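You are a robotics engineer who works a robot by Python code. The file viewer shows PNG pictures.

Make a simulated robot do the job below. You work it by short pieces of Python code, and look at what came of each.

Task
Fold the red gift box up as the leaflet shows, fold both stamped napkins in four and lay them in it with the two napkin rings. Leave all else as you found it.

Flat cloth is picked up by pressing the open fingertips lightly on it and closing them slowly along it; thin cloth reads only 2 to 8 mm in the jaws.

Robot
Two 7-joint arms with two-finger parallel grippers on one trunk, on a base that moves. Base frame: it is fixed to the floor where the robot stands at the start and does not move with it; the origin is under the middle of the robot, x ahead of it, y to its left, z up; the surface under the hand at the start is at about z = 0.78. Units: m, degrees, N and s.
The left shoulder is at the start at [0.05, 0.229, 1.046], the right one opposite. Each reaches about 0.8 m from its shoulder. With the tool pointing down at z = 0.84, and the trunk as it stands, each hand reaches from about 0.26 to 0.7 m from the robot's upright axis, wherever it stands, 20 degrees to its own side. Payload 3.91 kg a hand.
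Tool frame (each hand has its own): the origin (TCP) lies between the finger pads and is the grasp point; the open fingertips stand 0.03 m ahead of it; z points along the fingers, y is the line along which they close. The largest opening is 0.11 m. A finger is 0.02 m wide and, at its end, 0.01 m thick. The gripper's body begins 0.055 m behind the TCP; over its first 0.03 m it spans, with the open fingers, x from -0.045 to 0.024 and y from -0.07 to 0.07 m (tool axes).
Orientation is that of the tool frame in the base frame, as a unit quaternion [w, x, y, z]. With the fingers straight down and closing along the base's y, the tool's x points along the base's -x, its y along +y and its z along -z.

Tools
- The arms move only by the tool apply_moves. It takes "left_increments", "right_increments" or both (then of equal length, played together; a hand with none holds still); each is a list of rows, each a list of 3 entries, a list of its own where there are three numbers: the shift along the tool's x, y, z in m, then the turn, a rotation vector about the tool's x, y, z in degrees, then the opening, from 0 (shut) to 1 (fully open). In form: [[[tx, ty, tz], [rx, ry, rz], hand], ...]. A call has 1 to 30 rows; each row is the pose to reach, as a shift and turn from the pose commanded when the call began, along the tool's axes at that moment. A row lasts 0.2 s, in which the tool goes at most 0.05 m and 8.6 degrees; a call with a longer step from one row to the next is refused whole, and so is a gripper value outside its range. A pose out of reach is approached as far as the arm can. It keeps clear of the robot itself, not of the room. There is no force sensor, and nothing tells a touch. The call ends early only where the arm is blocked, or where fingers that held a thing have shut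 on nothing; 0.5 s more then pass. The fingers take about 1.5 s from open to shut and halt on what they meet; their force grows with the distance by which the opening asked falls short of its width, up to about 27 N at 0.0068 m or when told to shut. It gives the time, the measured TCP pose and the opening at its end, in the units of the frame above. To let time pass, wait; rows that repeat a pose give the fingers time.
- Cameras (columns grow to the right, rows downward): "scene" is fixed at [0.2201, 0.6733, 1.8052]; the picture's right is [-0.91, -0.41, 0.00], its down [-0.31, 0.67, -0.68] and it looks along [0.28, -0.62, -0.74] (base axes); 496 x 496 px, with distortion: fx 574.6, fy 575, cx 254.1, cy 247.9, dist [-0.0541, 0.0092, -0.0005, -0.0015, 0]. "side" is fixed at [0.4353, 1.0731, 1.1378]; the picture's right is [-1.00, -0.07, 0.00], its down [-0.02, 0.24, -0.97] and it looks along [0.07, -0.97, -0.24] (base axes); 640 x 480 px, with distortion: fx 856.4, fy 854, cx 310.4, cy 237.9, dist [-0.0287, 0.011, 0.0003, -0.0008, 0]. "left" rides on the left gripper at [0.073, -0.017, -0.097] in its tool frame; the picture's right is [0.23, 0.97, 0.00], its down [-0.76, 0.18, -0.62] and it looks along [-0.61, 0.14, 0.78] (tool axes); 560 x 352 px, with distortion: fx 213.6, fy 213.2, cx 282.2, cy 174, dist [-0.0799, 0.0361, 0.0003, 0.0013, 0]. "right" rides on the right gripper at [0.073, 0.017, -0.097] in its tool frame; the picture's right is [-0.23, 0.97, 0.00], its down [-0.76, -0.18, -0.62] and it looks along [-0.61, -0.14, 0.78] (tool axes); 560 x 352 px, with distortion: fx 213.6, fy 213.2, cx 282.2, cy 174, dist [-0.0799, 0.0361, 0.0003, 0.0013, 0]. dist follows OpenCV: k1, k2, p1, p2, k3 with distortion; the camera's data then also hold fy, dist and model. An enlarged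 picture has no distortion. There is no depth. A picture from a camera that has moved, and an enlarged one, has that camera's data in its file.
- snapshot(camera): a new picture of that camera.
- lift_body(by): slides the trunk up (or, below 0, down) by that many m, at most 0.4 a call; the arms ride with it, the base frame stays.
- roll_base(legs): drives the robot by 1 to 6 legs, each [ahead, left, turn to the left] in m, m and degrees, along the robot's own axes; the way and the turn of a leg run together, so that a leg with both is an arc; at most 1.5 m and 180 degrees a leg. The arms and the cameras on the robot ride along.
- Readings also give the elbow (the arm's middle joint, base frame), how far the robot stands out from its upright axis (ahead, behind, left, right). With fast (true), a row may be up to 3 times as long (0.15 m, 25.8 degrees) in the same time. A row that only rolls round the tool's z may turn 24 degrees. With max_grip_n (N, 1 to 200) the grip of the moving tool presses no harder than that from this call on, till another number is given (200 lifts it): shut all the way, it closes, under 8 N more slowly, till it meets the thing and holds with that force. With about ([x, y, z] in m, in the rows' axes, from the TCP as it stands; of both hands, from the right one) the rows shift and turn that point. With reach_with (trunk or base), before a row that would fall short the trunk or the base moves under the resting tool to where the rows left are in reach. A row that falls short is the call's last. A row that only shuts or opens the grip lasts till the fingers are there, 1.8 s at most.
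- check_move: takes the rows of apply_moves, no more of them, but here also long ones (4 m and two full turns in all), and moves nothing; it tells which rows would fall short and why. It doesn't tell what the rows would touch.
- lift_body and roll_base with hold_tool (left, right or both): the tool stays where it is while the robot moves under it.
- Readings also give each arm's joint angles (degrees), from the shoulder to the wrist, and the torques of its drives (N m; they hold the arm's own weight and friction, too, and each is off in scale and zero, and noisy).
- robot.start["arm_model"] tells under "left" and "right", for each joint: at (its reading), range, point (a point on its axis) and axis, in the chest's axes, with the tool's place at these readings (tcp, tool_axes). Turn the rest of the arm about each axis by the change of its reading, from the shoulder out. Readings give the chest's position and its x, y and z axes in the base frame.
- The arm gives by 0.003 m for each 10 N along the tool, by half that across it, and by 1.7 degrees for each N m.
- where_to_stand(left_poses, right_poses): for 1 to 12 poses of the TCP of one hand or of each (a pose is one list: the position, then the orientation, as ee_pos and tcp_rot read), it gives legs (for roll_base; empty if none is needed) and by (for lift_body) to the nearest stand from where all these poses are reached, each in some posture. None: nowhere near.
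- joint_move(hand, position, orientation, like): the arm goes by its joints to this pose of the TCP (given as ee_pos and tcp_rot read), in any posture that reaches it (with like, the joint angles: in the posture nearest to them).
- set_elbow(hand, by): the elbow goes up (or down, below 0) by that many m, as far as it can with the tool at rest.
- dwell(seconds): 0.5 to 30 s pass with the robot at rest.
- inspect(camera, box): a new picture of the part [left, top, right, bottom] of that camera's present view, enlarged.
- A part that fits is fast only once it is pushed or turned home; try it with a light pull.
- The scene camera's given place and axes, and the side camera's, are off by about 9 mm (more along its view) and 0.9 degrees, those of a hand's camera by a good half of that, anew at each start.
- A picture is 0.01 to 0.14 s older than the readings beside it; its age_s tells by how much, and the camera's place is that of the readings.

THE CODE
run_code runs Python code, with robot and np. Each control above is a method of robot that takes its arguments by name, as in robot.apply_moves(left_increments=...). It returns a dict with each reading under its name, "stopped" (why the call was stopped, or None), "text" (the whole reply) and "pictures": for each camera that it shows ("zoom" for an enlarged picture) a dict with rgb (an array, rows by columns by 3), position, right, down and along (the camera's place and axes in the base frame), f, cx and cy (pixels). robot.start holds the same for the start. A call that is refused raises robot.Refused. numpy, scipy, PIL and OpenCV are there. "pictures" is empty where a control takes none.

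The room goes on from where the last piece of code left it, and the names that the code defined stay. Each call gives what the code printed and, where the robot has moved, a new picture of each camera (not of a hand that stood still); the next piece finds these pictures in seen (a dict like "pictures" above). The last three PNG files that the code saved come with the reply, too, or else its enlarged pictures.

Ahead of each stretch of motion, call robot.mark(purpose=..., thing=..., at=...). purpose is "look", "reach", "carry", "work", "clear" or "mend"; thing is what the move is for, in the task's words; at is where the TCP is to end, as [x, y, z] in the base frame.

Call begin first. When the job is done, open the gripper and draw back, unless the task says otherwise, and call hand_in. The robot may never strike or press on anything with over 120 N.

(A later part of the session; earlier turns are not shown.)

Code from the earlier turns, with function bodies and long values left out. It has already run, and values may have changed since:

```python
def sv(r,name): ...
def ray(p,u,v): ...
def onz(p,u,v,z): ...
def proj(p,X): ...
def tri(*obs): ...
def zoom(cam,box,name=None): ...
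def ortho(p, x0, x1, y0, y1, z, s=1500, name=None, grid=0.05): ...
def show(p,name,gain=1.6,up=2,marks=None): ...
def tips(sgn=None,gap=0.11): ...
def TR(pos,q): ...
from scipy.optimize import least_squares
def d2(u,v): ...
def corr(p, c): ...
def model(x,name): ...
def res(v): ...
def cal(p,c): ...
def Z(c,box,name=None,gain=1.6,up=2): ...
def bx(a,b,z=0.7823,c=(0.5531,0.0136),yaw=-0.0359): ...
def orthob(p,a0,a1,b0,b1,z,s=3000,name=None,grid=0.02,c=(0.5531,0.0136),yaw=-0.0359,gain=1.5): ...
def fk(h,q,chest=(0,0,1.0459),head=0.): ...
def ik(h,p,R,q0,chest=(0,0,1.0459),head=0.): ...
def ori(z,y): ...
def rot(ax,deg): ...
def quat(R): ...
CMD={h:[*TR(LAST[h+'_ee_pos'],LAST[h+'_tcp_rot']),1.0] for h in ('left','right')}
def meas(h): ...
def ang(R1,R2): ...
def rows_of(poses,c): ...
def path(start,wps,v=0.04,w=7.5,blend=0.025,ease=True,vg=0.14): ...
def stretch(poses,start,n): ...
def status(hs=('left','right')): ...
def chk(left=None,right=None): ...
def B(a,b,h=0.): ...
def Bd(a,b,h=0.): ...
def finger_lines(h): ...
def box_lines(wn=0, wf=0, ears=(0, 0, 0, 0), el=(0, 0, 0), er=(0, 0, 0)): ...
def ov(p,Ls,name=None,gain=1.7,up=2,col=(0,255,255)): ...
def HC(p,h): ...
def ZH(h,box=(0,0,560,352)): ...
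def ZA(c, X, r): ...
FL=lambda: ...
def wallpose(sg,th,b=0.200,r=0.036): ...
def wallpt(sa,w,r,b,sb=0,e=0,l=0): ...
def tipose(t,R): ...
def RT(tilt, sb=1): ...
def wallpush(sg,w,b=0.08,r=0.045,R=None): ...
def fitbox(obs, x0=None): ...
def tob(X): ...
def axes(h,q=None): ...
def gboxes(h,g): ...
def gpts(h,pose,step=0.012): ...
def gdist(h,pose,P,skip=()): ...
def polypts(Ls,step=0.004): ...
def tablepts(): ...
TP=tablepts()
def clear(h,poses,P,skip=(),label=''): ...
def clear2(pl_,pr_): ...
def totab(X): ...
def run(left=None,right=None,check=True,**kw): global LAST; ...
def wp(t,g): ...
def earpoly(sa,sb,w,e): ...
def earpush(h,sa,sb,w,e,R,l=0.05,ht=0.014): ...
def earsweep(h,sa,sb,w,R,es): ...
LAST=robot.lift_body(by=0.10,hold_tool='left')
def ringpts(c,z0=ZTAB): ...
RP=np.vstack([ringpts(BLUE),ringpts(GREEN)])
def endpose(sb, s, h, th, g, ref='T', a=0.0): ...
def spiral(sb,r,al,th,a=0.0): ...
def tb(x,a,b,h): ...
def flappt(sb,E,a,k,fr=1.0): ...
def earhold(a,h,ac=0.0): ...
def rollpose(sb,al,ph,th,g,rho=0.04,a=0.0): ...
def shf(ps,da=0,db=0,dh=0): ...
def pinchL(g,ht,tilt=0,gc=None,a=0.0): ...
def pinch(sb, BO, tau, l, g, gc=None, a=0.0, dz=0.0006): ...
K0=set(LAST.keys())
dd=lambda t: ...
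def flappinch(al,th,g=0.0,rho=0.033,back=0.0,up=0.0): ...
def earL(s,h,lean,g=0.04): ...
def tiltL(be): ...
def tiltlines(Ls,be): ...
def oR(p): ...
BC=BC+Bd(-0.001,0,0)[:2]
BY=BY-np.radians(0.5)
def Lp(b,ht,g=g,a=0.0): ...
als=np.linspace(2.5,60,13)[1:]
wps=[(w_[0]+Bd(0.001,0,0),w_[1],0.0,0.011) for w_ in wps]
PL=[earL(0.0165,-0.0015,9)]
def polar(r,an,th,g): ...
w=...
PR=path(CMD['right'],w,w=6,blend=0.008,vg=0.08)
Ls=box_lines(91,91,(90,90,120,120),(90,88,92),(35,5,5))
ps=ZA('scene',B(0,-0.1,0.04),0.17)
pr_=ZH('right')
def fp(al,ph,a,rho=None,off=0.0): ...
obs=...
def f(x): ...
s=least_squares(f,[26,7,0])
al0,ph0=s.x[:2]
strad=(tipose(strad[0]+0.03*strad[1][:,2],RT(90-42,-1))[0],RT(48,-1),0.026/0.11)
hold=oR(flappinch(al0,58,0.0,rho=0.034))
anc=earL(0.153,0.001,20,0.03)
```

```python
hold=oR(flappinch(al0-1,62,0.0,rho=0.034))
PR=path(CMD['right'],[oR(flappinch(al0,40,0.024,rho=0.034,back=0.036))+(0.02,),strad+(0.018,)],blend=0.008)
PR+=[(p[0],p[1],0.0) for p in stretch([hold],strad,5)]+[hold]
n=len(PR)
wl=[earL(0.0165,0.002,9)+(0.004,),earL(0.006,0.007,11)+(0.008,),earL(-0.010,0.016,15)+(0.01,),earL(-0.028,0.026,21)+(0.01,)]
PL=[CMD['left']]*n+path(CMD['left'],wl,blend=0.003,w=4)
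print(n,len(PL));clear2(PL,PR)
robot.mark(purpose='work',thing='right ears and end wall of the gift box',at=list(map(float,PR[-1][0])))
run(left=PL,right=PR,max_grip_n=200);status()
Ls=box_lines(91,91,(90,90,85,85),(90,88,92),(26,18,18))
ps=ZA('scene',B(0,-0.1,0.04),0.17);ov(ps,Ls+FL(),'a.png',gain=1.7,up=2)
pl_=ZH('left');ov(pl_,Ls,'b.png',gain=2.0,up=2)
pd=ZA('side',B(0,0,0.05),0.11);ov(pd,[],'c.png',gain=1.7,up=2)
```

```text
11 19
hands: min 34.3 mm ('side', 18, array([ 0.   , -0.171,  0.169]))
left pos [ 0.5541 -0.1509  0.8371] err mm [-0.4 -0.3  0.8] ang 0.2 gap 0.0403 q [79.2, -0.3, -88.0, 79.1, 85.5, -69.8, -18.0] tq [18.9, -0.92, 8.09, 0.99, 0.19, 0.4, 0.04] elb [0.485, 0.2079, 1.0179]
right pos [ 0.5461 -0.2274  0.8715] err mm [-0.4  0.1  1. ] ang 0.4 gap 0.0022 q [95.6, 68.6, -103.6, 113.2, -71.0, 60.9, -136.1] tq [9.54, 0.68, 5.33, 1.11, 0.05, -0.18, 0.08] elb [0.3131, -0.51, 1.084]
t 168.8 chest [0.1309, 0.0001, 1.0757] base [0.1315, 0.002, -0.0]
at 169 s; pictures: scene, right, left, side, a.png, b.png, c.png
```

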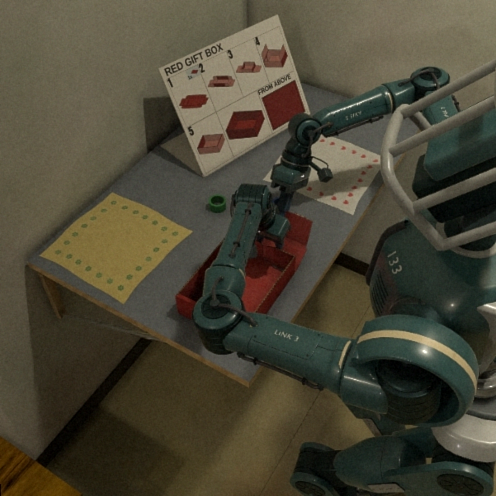

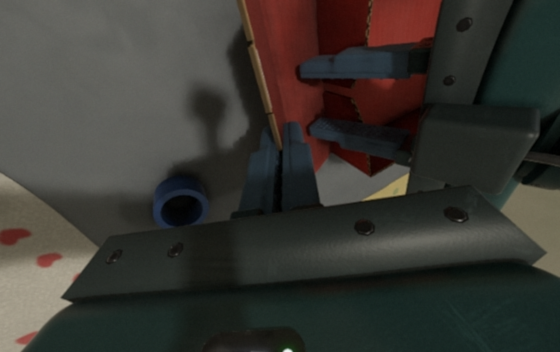

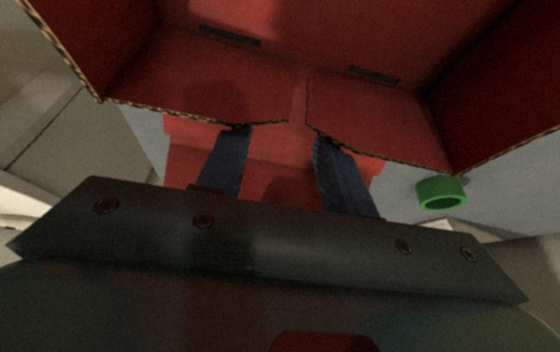

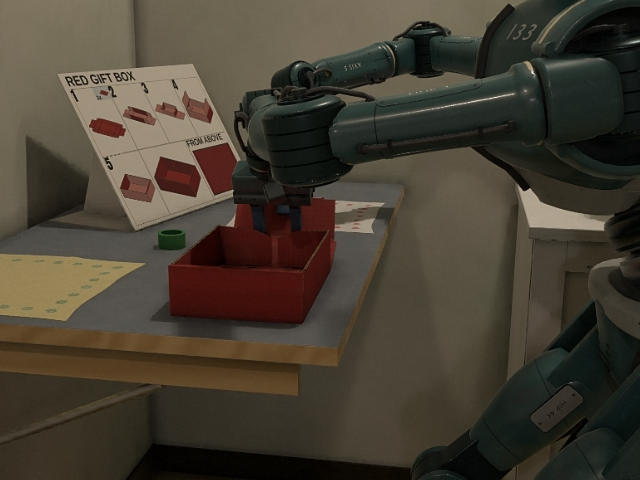

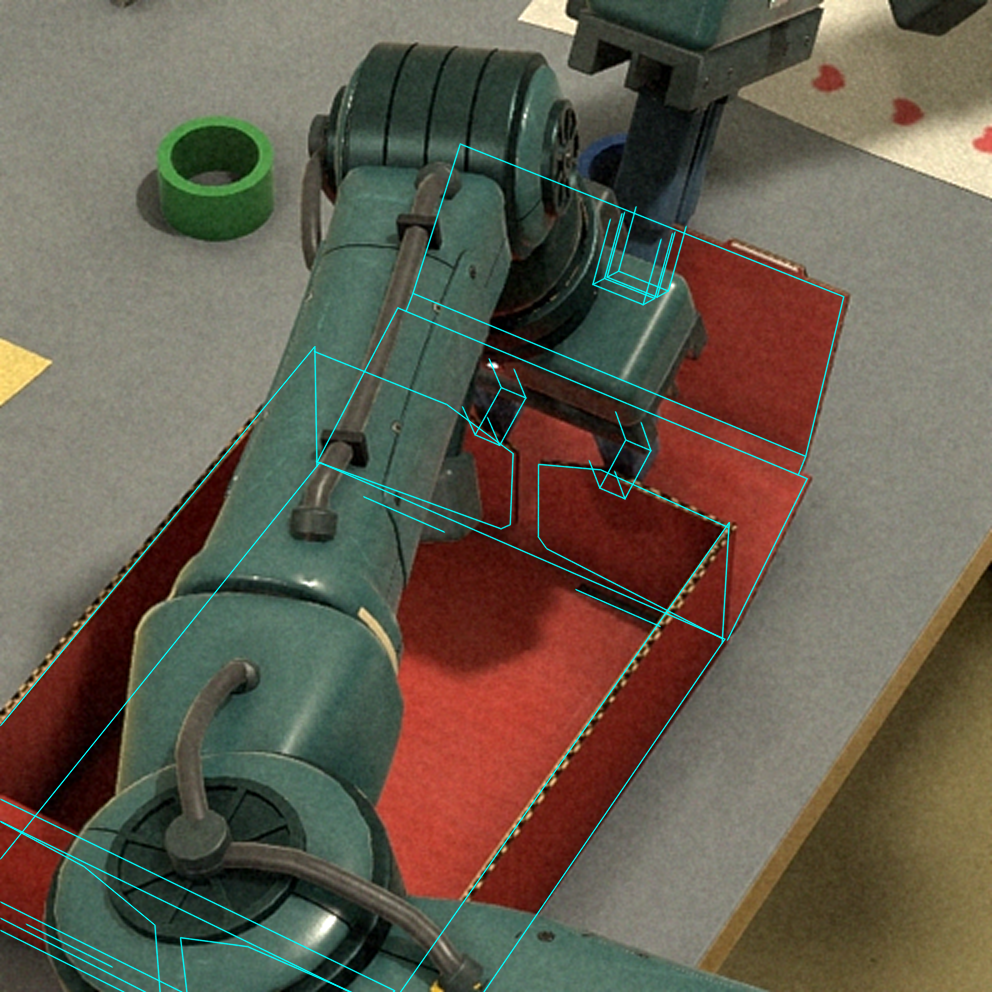

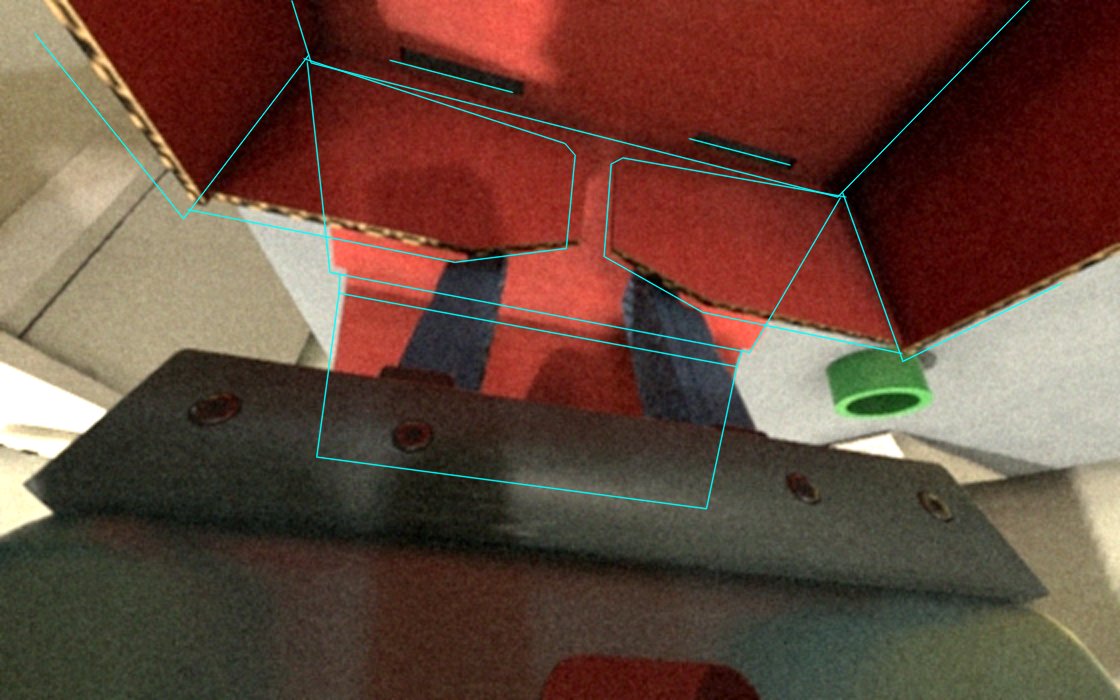

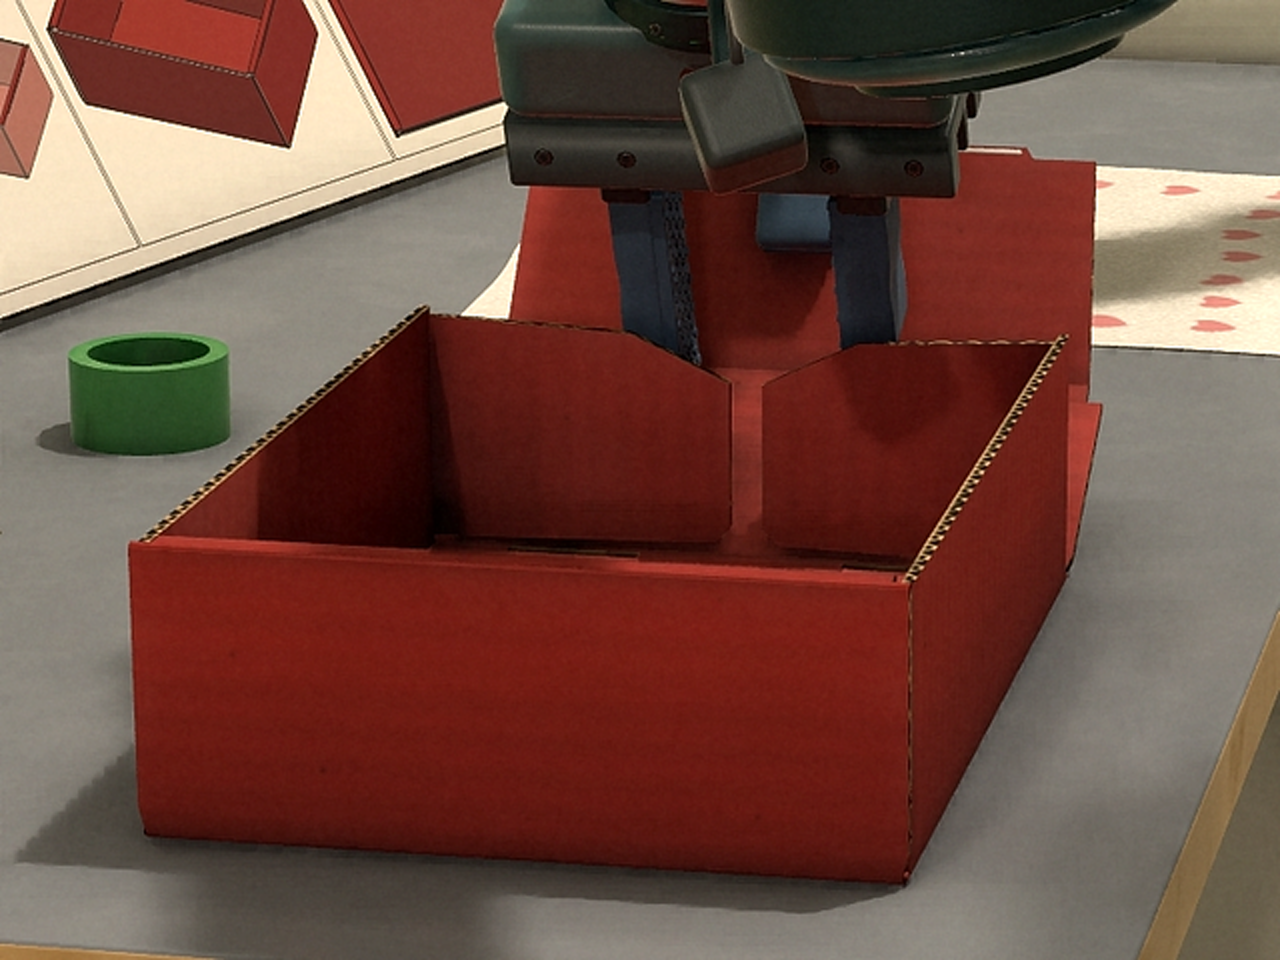

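```python
BC=BC+Bd(-0.0008,0.0,0)[:2];BY=BY-np.radians(0.6)
def rp(al,ph,th,g=None,rc=0.052,f2=-0.003):
    pw=al+ph-90
    rho=rc-0.009*np.cos(np.radians(max(0,th-pw))) if al+ph<125 else rc-0.009
    if g is None:
        F=rollpose(-1,al,ph,th,0.0,rho)[1];g=(F[0]-f2)/np.sin(np.radians(th))
    ps_,F2=rollpose(-1,al,ph,th,g,rho)
    return oR(ps_),F2,g
anc=earL(0.155,0.0005,20,0.03)
wl=[earL(-0.020,0.05,21)+(0.02,),earL(-0.008,0.078,21),earL(0.05,0.078,21,0.035),earL(0.14,0.03,20,0.03),earL(0.155,0.009,20,0.03)+(0.02,),earL(0.155,-0.001,20,0.03)+(0.005,)]
PL=path(CMD['left'],wl,blend=0.012)
nl=len(PL)
g=0.014
k0=rp(19,11,32,g)[0]
back=lambda p,d:(p[0]-d*p[1][:,2],p[1],p[2])
wr=[oR(flappinch(26,56,g,rho=0.034,back=0.002))+(0.004,),oR(flappinch(26,44,g,rho=0.034,back=0.022))+(0.015,),oR(flappinch(25,37,g,rho=0.034,back=0.046))+(0.02,),back(k0,0.03)+(0.02,),k0+(0.016,)]
keys=[(27,12,31.5,0.016),(38,14,30,0.026),(52,18,28,0.042),(65,22,28,0.052),(78,25,28,0.056),(88,28,28,0.058)]
for k in keys: print(k,rp(*k)[1].round(4))
wr+=[rp(*k)[0]+(0.013,) for k in keys]
CMD['right'][2]=0.003/0.11
PR=path(CMD['right'],wr,w=6,blend=0.006,vg=0.08)
PR=[(CMD['right'][0],CMD['right'][1],0.0)]*(nl-1)+PR
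print(nl,len(PR));clear2(PL,PR);clear('right',PR,RP,label='rings');clear('right',PR,TP,label='table');chk(left=PL,right=PR)
for i,p in enumerate(PR[nl-1:]): print(i,(tob(p[0]+0.03*p[1][:,2])+[0,0.113,0]).round(3)[1:],round(p[2]*.11,3),end='; ')
```

```text
(27, 12, 31.5, 0.016) [-0.1172  0.0421]
(38, 14, 30, 0.026) [-0.1059  0.053 ]
(52, 18, 28, 0.042) [-0.0857  0.0588]
(65, 22, 28, 0.052) [-0.0613  0.0616]
(78, 25, 28, 0.056) [-0.0333  0.062 ]
(88, 28, 28, 0.058) [-0.0106  0.0577]
11 32
hands: min 33.4 mm ('side', 1, array([-0.021, -0.171,  0.169]))
rings min 18.3 mm row 19 / 32 mid- at [ 0.028 -0.274  0.022]
table min 23.2 mm row 19 / 32 tip- at [-0.01  -0.247 -0.002]
32 rows: every row is in reach
0 [-0.081  0.062] 0.005; 1 [-0.083  0.061] 0.01; 2 [-0.088  0.062] 0.014; 3 [-0.097  0.066] 0.014; 4 [-0.109  0.071] 0.014; 5 [-0.126  0.076] 0.014; 6 [-0.138  0.066] 0.014; 7 [-0.146  0.052] 0.014; 8 [-0.136  0.042] 0.014; 9 [-0.124  0.036] 0.014; 10 [-0.117  0.045] 0.016; 11 [-0.109  0.056] 0.02; 12 [-0.1    0.065] 0.027; 13 [-0.088  0.071] 0.035; 14 [-0.077  0.077] 0.042; 15 [-0.065  0.081] 0.047; 16 [-0.052  0.084] 0.052; 17 [-0.04   0.085] 0.054; 18 [-0.027  0.086] 0.055; 19 [-0.014  0.086] 0.057; 20 [-0.003  0.084] 0.058; 21 [0.001 0.083] 0.058;
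at 169 s; pictures: scene, side
```

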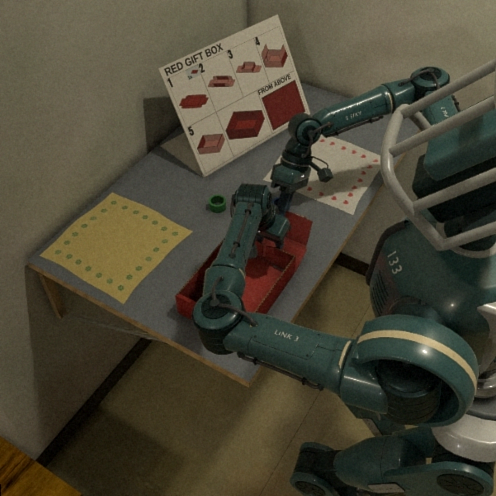

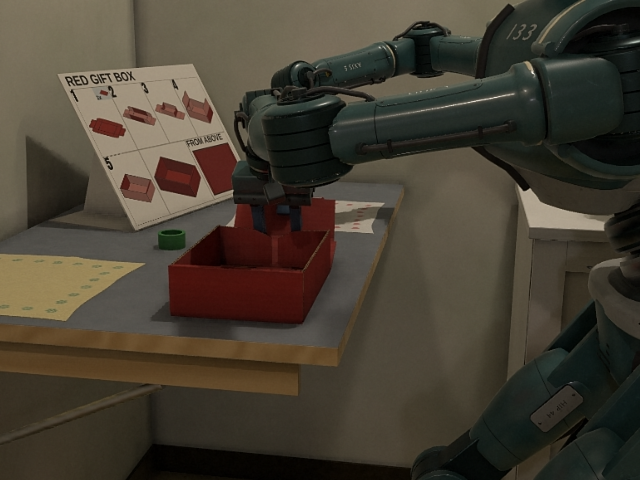

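```python
RC=0.050
k0=rp(19,11,32,g,RC)[0]
wr=[oR(flappinch(26,56,g,rho=0.034,back=0.002))+(0.004,),oR(flappinch(26,44,g,rho=0.034,back=0.022))+(0.015,),oR(flappinch(25,37,g,rho=0.034,back=0.046))+(0.02,),back(k0,0.03)+(0.02,),k0+(0.016,)]
keys=[(27,12,31.5,0.016),(38,14,30,0.026),(52,18,28,0.042),(65,22,28,0.052),(78,25,28,0.056),(87,28,28,0.058)]
wr+=[rp(*k,RC)[0]+(0.013,) for k in keys]
PR=path(CMD['right'],wr,w=6,blend=0.004,vg=0.08)
hR=(CMD['right'][0],CMD['right'][1],0.0)
robot.mark(purpose='reach',thing='floor of the gift box, to steady it',at=list(map(float,PL[-1][0])))
CMD['right'][2]=0.0
run(left=PL)
robot.mark(purpose='work',thing='right end wall of the gift box',at=list(map(float,PR[-1][0])))
run(right=PR);status()
Ls=box_lines(91,91,(90,90,89,89),(90,88,92),(87,14,14))
ps=ZA('scene',B(0,-0.1,0.05),0.14);ov(ps,Ls+FL(),'a.png',gain=1.7,up=2)
pr_=ZH('right');ov(pr_,Ls,'b.png',gain=2.0,up=2)
pd=ZA('side',B(0,0,0.07),0.12);ov(pd,[],'c.png',gain=1.7,up=2)
```

```text
left pos [0.5721 0.0304 0.814 ] err mm [-0.9 -0.6  4.5] ang 0.6 gap 0.0299 q [76.6, 30.2, -88.2, 98.7, 87.5, -68.8, -29.5] tq [14.91, 0.04, 4.57, 0.45, -0.14, -0.05, 0.09] elb [0.4511, 0.3679, 1.012]
right pos [ 0.5501 -0.1615  0.879 ] err mm [-1.  -0.1  0.7] ang 0.2 gap 0.058 q [28.8, 58.4, -33.9, 110.7, -66.3, 59.0, -148.8] tq [9.0, 6.47, 5.48, 3.73, 0.71, -0.56, 0.14] elb [0.2791, -0.4868, 0.9331]
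t 177.1 chest [0.1304, 0.0, 1.0756] base [0.1314, 0.002, -0.0]
at 177 s; pictures: scene, right, left, side, a.png, b.png, c.png
```

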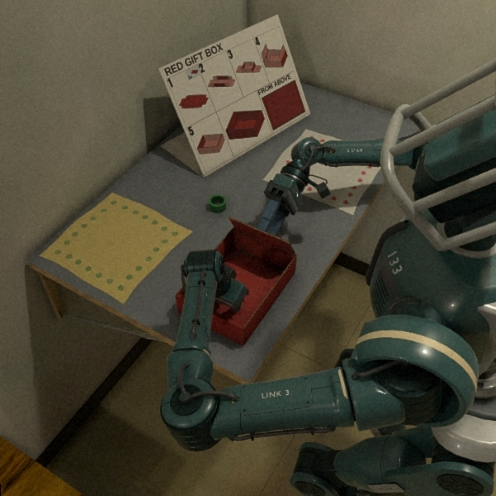

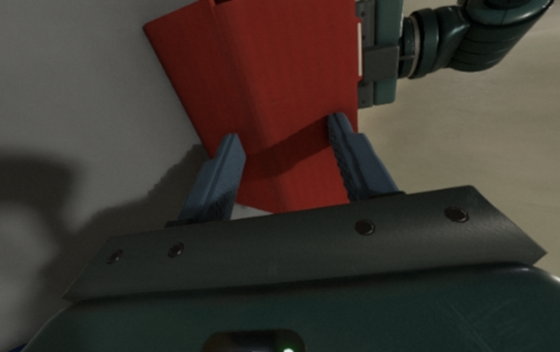

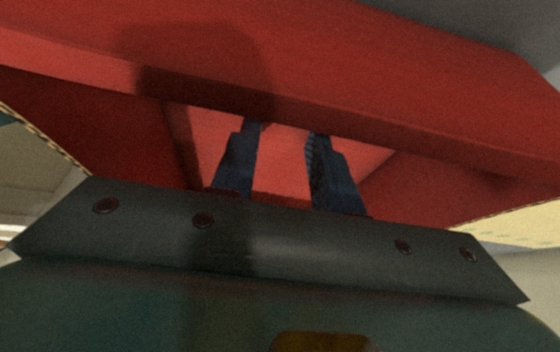

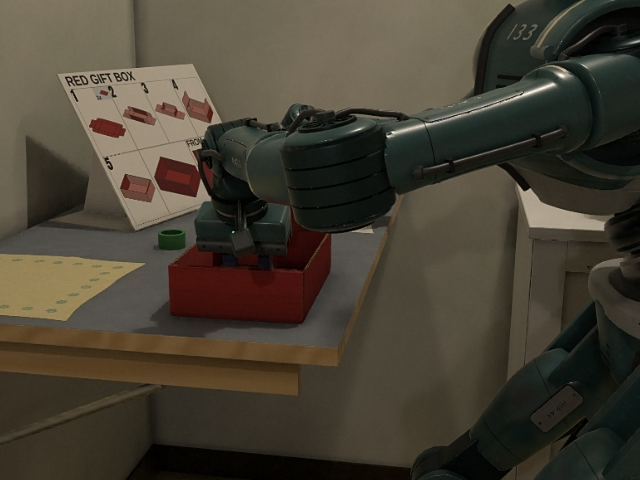

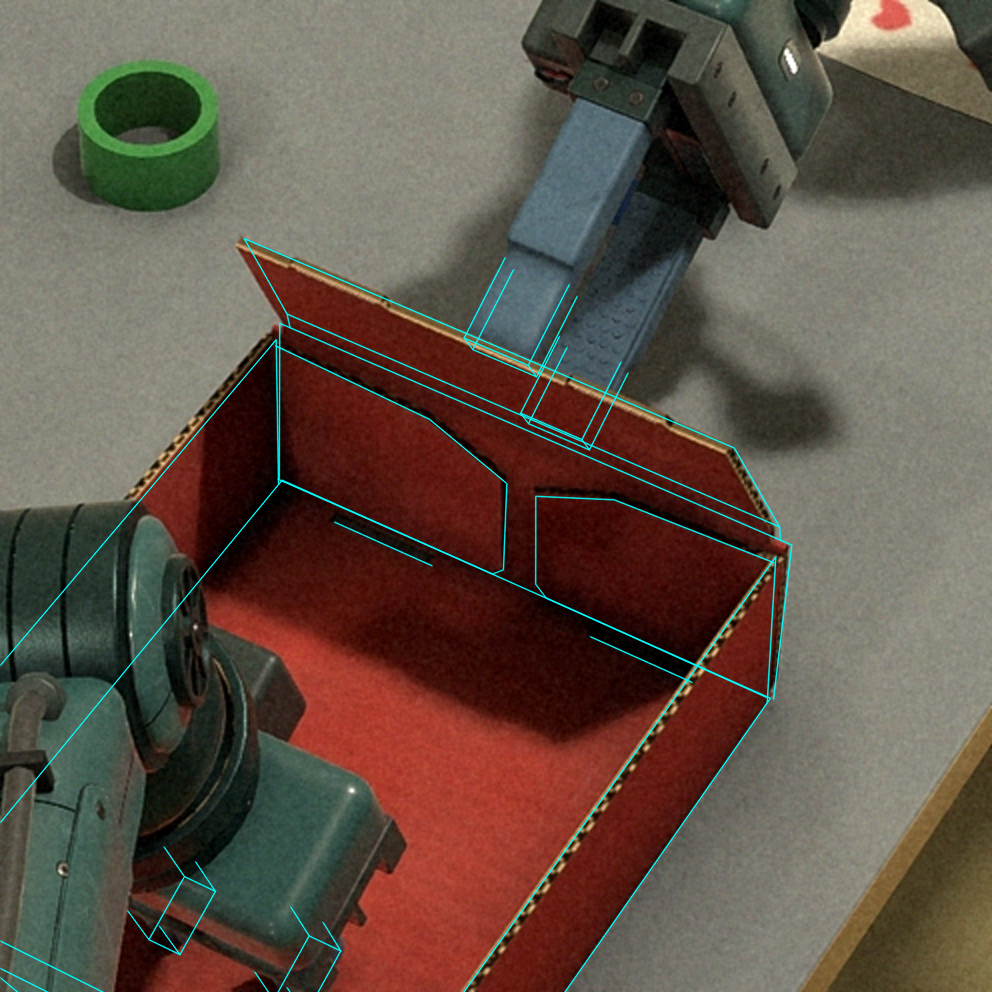

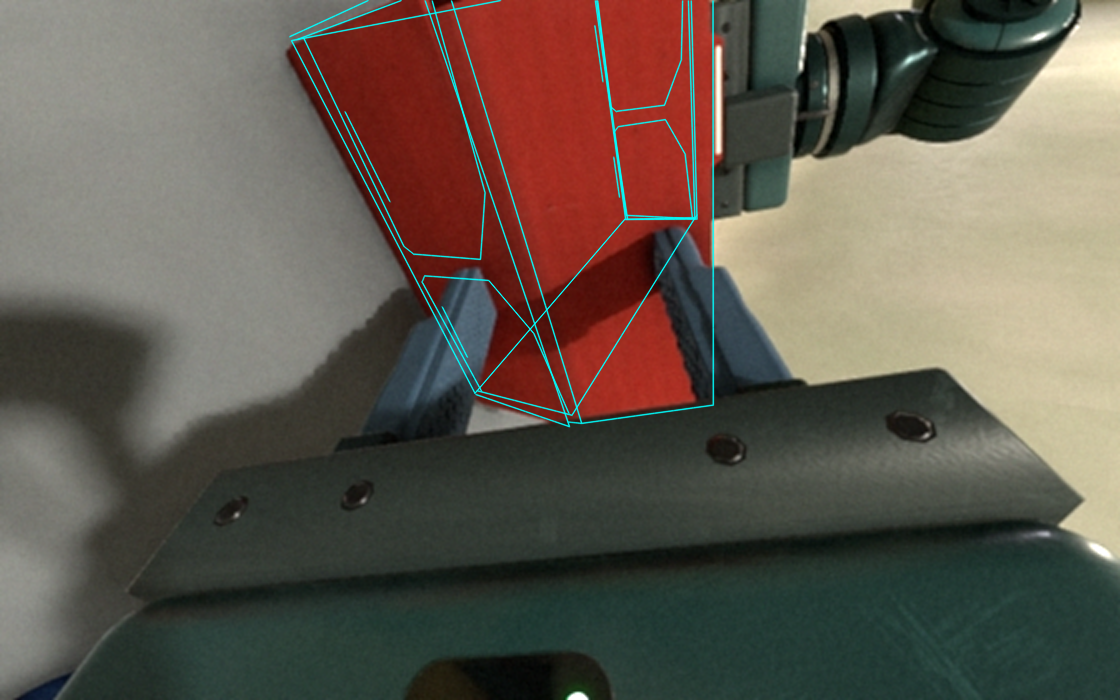

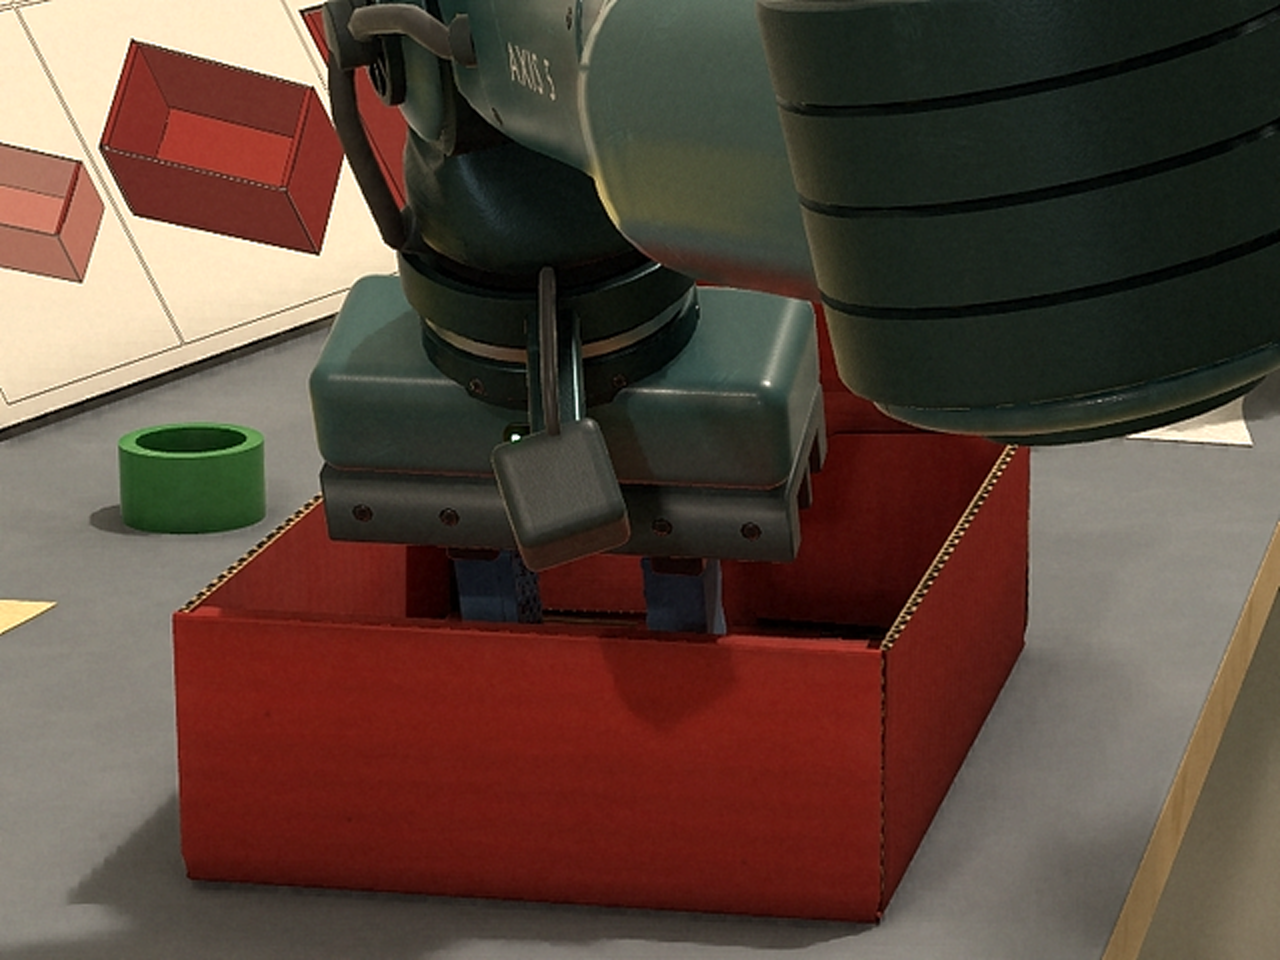

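```python
keys=[(89.5,38,32,-0.006),(89.5,50,39,-0.005),(89.5,62,47,-0.0045),(89.5,75,55,-0.004),(89.5,88,64,-0.004),(89.5,100,72,-0.0035),(89.5,112,81,-0.003),(89.5,125,89,-0.003),(89.5,136,92,-0.003)]
wr=[]
for k in keys:
    p_,F2,g_=rp(k[0],k[1],k[2],None,RC,k[3]);print(k,F2.round(4),round(g_,4));wr.append(p_+(0.008,))
PR=path(CMD['right'],wr,w=5,blend=0.002,vg=0.06)
print(len(PR));clear2([CMD['left']],PR);chk(right=PR)
robot.mark(purpose='work',thing='inner wall of the gift box, right end',at=list(map(float,PR[-1][0])))
run(right=PR);status()
Ls=box_lines(91,91,(90,90,89,89),(90,88,92),(89.5,68,68))
ps=ZA('scene',B(0,-0.1,0.05),0.12);ov(ps,Ls+FL(),'a.png',gain=1.7,up=2)
pr_=ZH('right');ov(pr_,Ls,'b.png',gain=2.0,up=2)
```

```text
(89.5, 38, 32, -0.006) [-0.006   0.0521] 0.0597
(89.5, 50, 39, -0.005) [-0.005   0.0502] 0.0599
(89.5, 62, 47, -0.0045) [-0.0045  0.0495] 0.0587
(89.5, 75, 55, -0.004) [-0.004   0.0478] 0.0572
(89.5, 88, 64, -0.004) [-0.004   0.0469] 0.0547
(89.5, 100, 72, -0.0035) [-0.0035  0.0459] 0.0514
(89.5, 112, 81, -0.003) [-0.003   0.0455] 0.0474
(89.5, 125, 89, -0.003) [-0.003   0.0431] 0.0431
(89.5, 136, 92, -0.003) [-0.003   0.0385] 0.0386
16
hands: min 59.6 mm ('side', 15, array([-0.024, -0.026,  0.119]))
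16 rows: every row is in reach
left pos [0.5723 0.0311 0.8138] err mm [-0.7  0.1  4.3] ang 0.6 gap 0.0299 q [76.6, 30.2, -88.2, 98.6, 87.4, -68.8, -29.5] tq [14.69, -0.45, 4.9, 0.71, 0.01, 0.12, 0.1] elb [0.4511, 0.3679, 1.012]
right pos [ 0.5559 -0.119   0.8527] err mm [-0.1 -1.   2.6] ang 0.3 gap 0.04 q [69.7, 33.1, -71.7, 107.0, -105.1, 103.4, -103.9] tq [10.13, 0.42, 3.85, 2.87, 0.19, -0.62, 0.05] elb [0.4369, -0.3819, 0.9881]
t 180.6 chest [0.1301, 0.0001, 1.0762] base [0.1314, 0.002, -0.0]
at 181 s; pictures: scene, right, side, a.png, b.png
```

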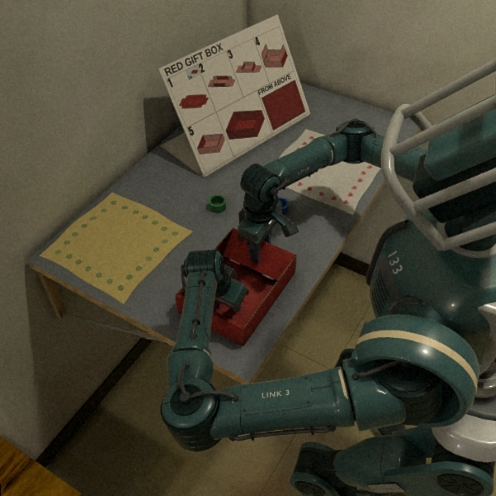

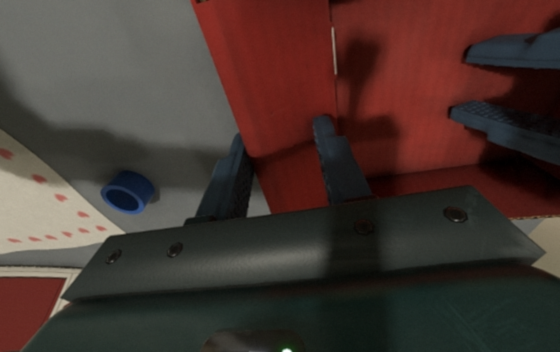

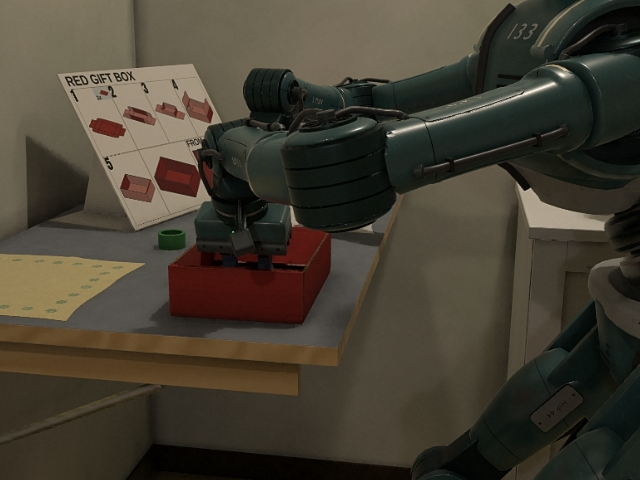

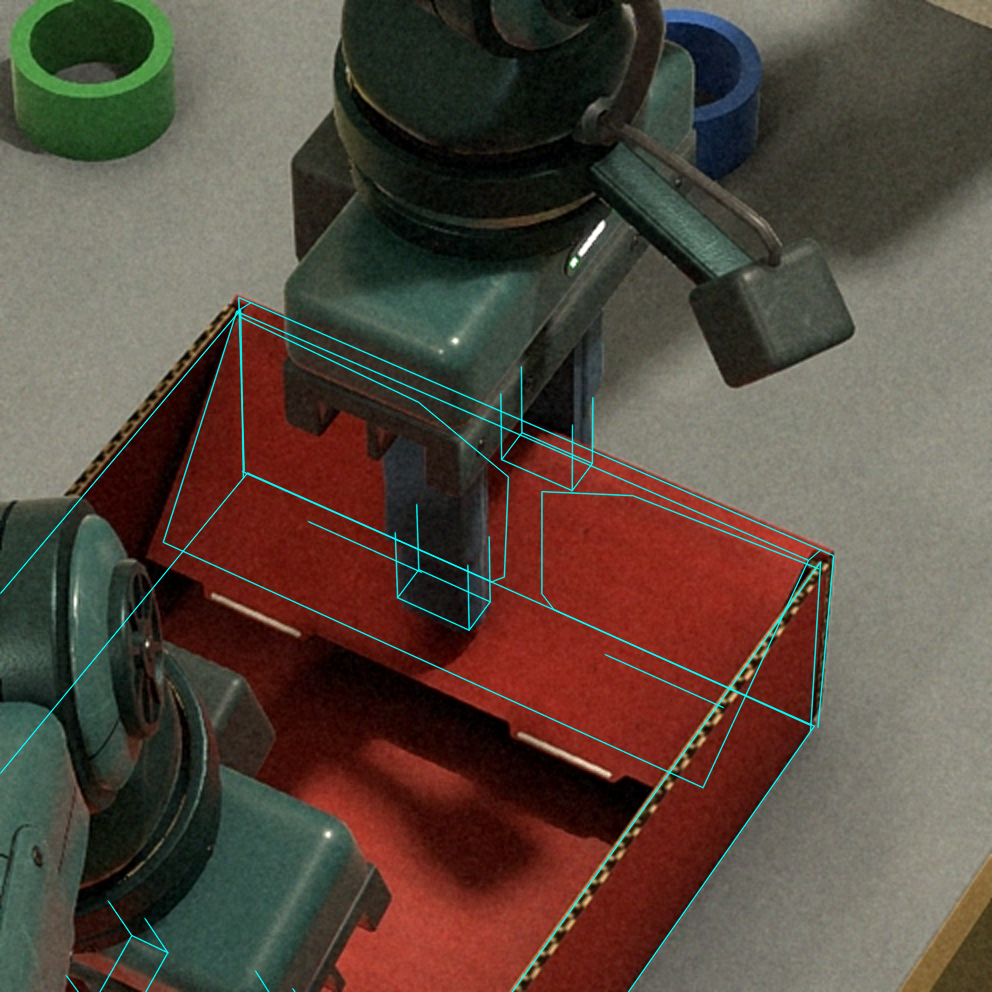

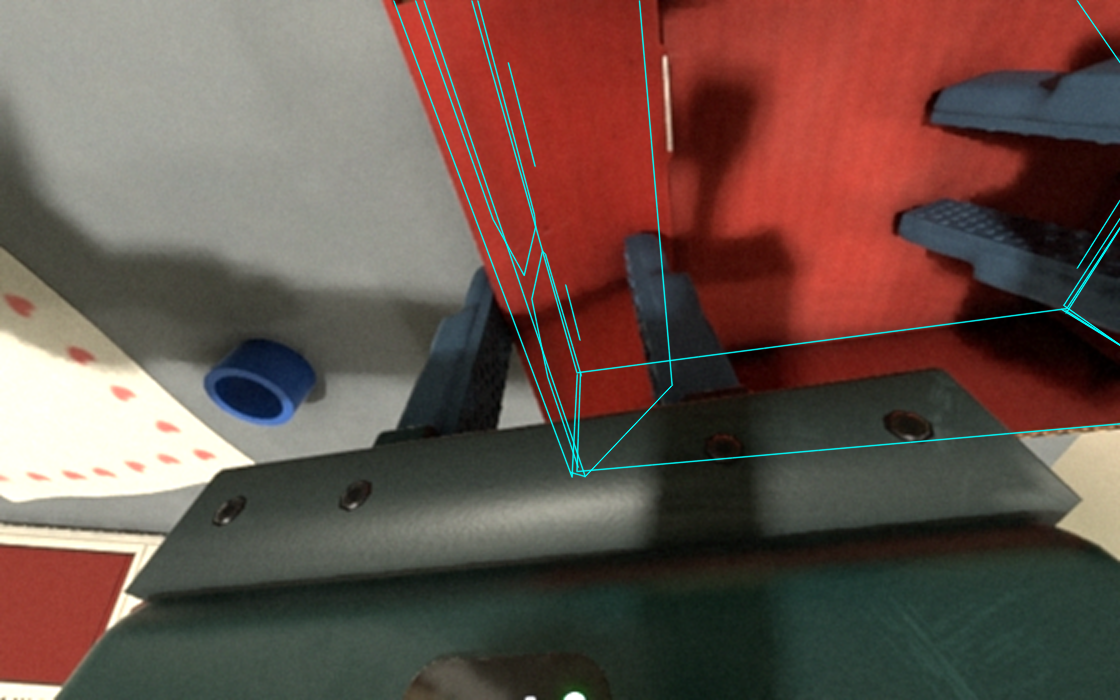

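```python
print(tob(meas('right')[0]))
BO=0.1183;dz=0.0025
def pR(tau,l,g,gc=None): return pinch(-1,BO,tau,l,g,gc,dz=dz)
A=[pR(2.5,0.030,0.038),pR(3.3,0.036,0.037),pR(4.2,0.043,0.0365),pR(5.2,0.050,0.0365),pR(6,0.0545,0.036),pR(6,0.0545,0.0355,0.036)]
Bp=[pR(5,0.0535,0.032,0.028),pR(3.7,0.053,0.026,0.021),pR(2.4,0.053,0.020,0.013),pR(1.1,0.053,0.014,0.0),pR(0,0.053,0.0105,0.0),pR(0,0.053,0.0105,0.0)]
clear2([CMD['left']],A+Bp)
robot.mark(purpose='work',thing='inner wall of the gift box, right end',at=list(map(float,Bp[-1][0])))
run(right=A+Bp);status();print([k for k in LAST.keys() if k not in K0])
ps=ZA('scene',B(-0.02,-0.1,0.03),0.075);ov(ps,[],'a.png',gain=2.2,up=2)
pr_=ZH('right');ov(pr_,[],'b.png',gain=2.0,up=2)
```

```text
[ 0.     -0.0987  0.0704]
hands: min 56.6 mm ('side', 4, array([-0.024, -0.025,  0.111]))
left pos [0.5726 0.0319 0.8138] err mm [-0.4  0.9  4.3] ang 0.5 gap 0.0302 q [76.7, 30.2, -88.2, 98.7, 87.5, -69.0, -29.4] tq [14.7, -0.77, 4.97, 0.77, 0.04, 0.39, 0.05] elb [0.4511, 0.3679, 1.012]
right pos [ 0.5539 -0.1338  0.8251] err mm [-0.4 -0.6  0.3] ang 0.3 gap 0.0086 q [68.0, 37.5, -74.5, 108.3, -106.1, 97.0, -105.9] tq [12.76, 0.91, 5.23, 3.18, 0.23, 0.06, 0.06] elb [0.422, -0.4019, 0.984]
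t 183.1 chest [0.1306, 0.0002, 1.0758] base [0.1315, 0.0021, -0.0]
["right joints allow a turn about the tool's z of"]
at 183 s; pictures: scene, right, side, a.png, b.png
```

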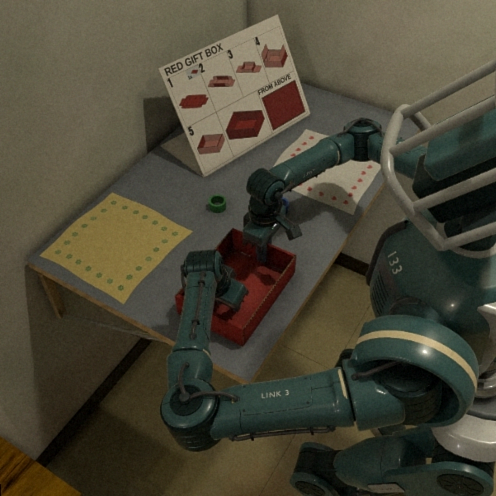

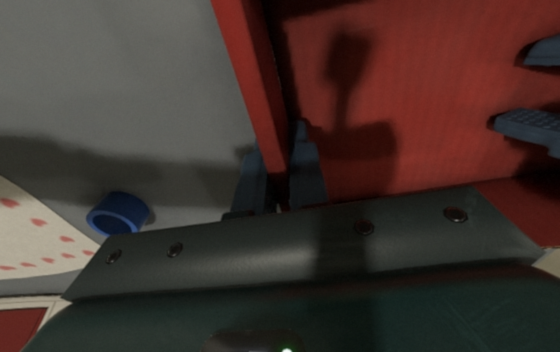

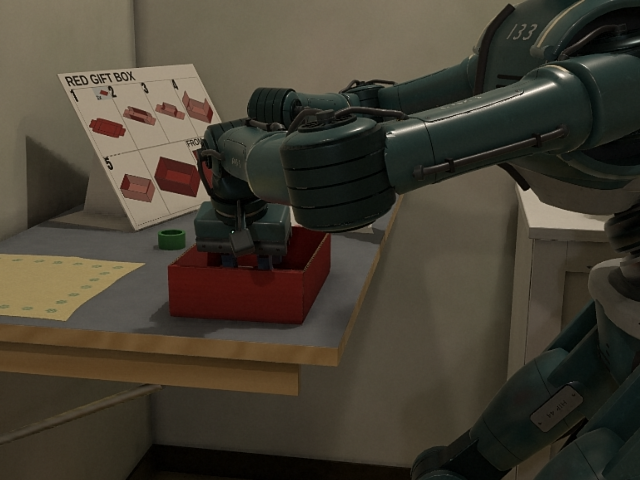

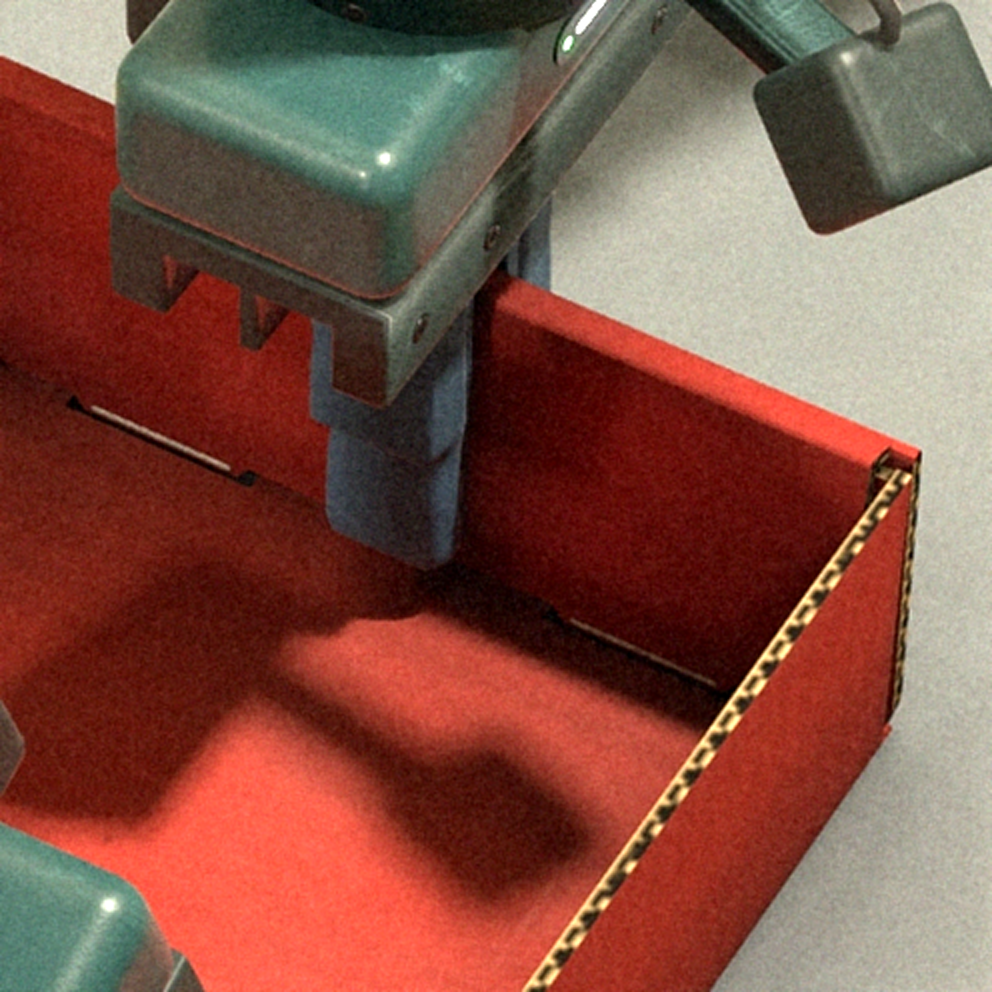

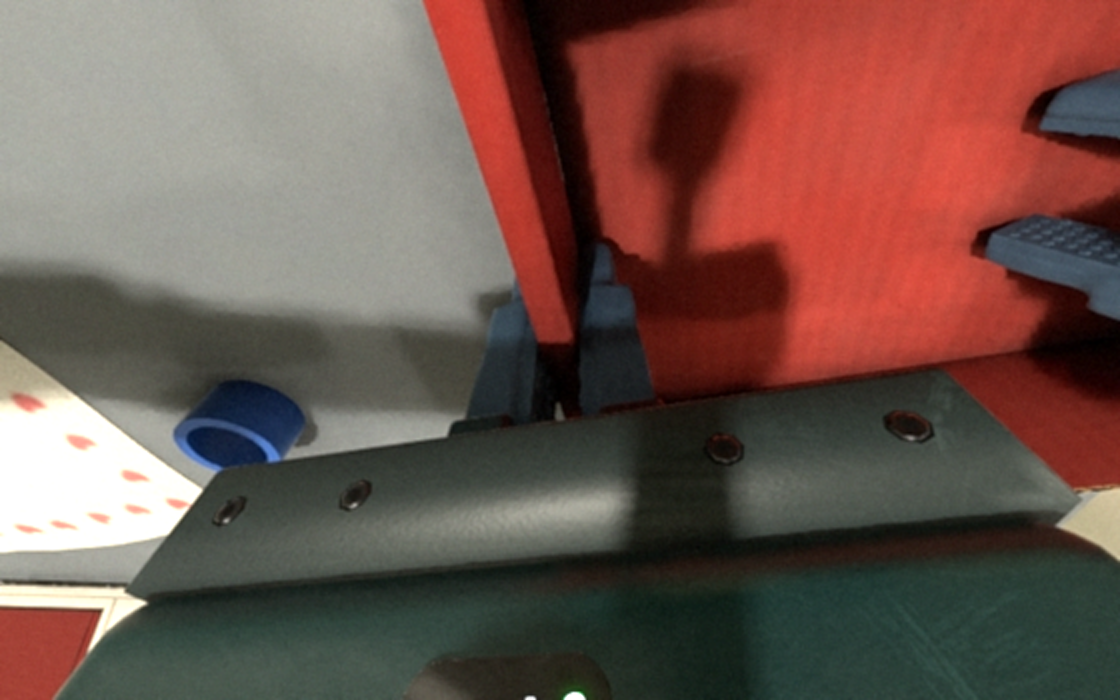

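```python
p0,R0,_=CMD['right']
P=[(p0+np.array([0,0,-d]),R0,0.0) for d in (0.001,0.004,0.008,0.011,0.0135)]
robot.mark(purpose='work',thing='inner wall of the gift box, right end',at=list(map(float,P[-1][0])))
run(right=P,max_grip_n=9);status();print([k for k in LAST.keys() if k not in K0])
ps=ZA('scene',B(0.02,-0.105,0.01),0.04);ov(ps,[],'a.png',gain=2.6,up=2)
```

```text
left pos [0.5725 0.0319 0.8138] err mm [-0.5  0.9  4.3] ang 0.6 gap 0.0302 q [76.6, 30.2, -88.2, 98.6, 87.4, -68.9, -29.5] tq [14.69, -0.86, 4.75, 1.23, 0.25, 0.3, 0.09] elb [0.4511, 0.3679, 1.012]
right pos [ 0.5543 -0.1339  0.8181] err mm [ 0.  -0.7  6.8] ang 0.4 gap 0.0097 q [67.3, 37.4, -75.0, 108.0, -107.1, 96.2, -106.0] tq [7.19, 1.18, 1.87, 1.91, 0.05, -0.61, 0.06] elb [0.421, -0.4021, 0.9811]
t 184.4 chest [0.1298, 0.0003, 1.0759] base [0.1315, 0.002, -0.0]
["right joints allow a turn about the tool's z of"]
at 184 s; pictures: scene, right, side, a.png
```

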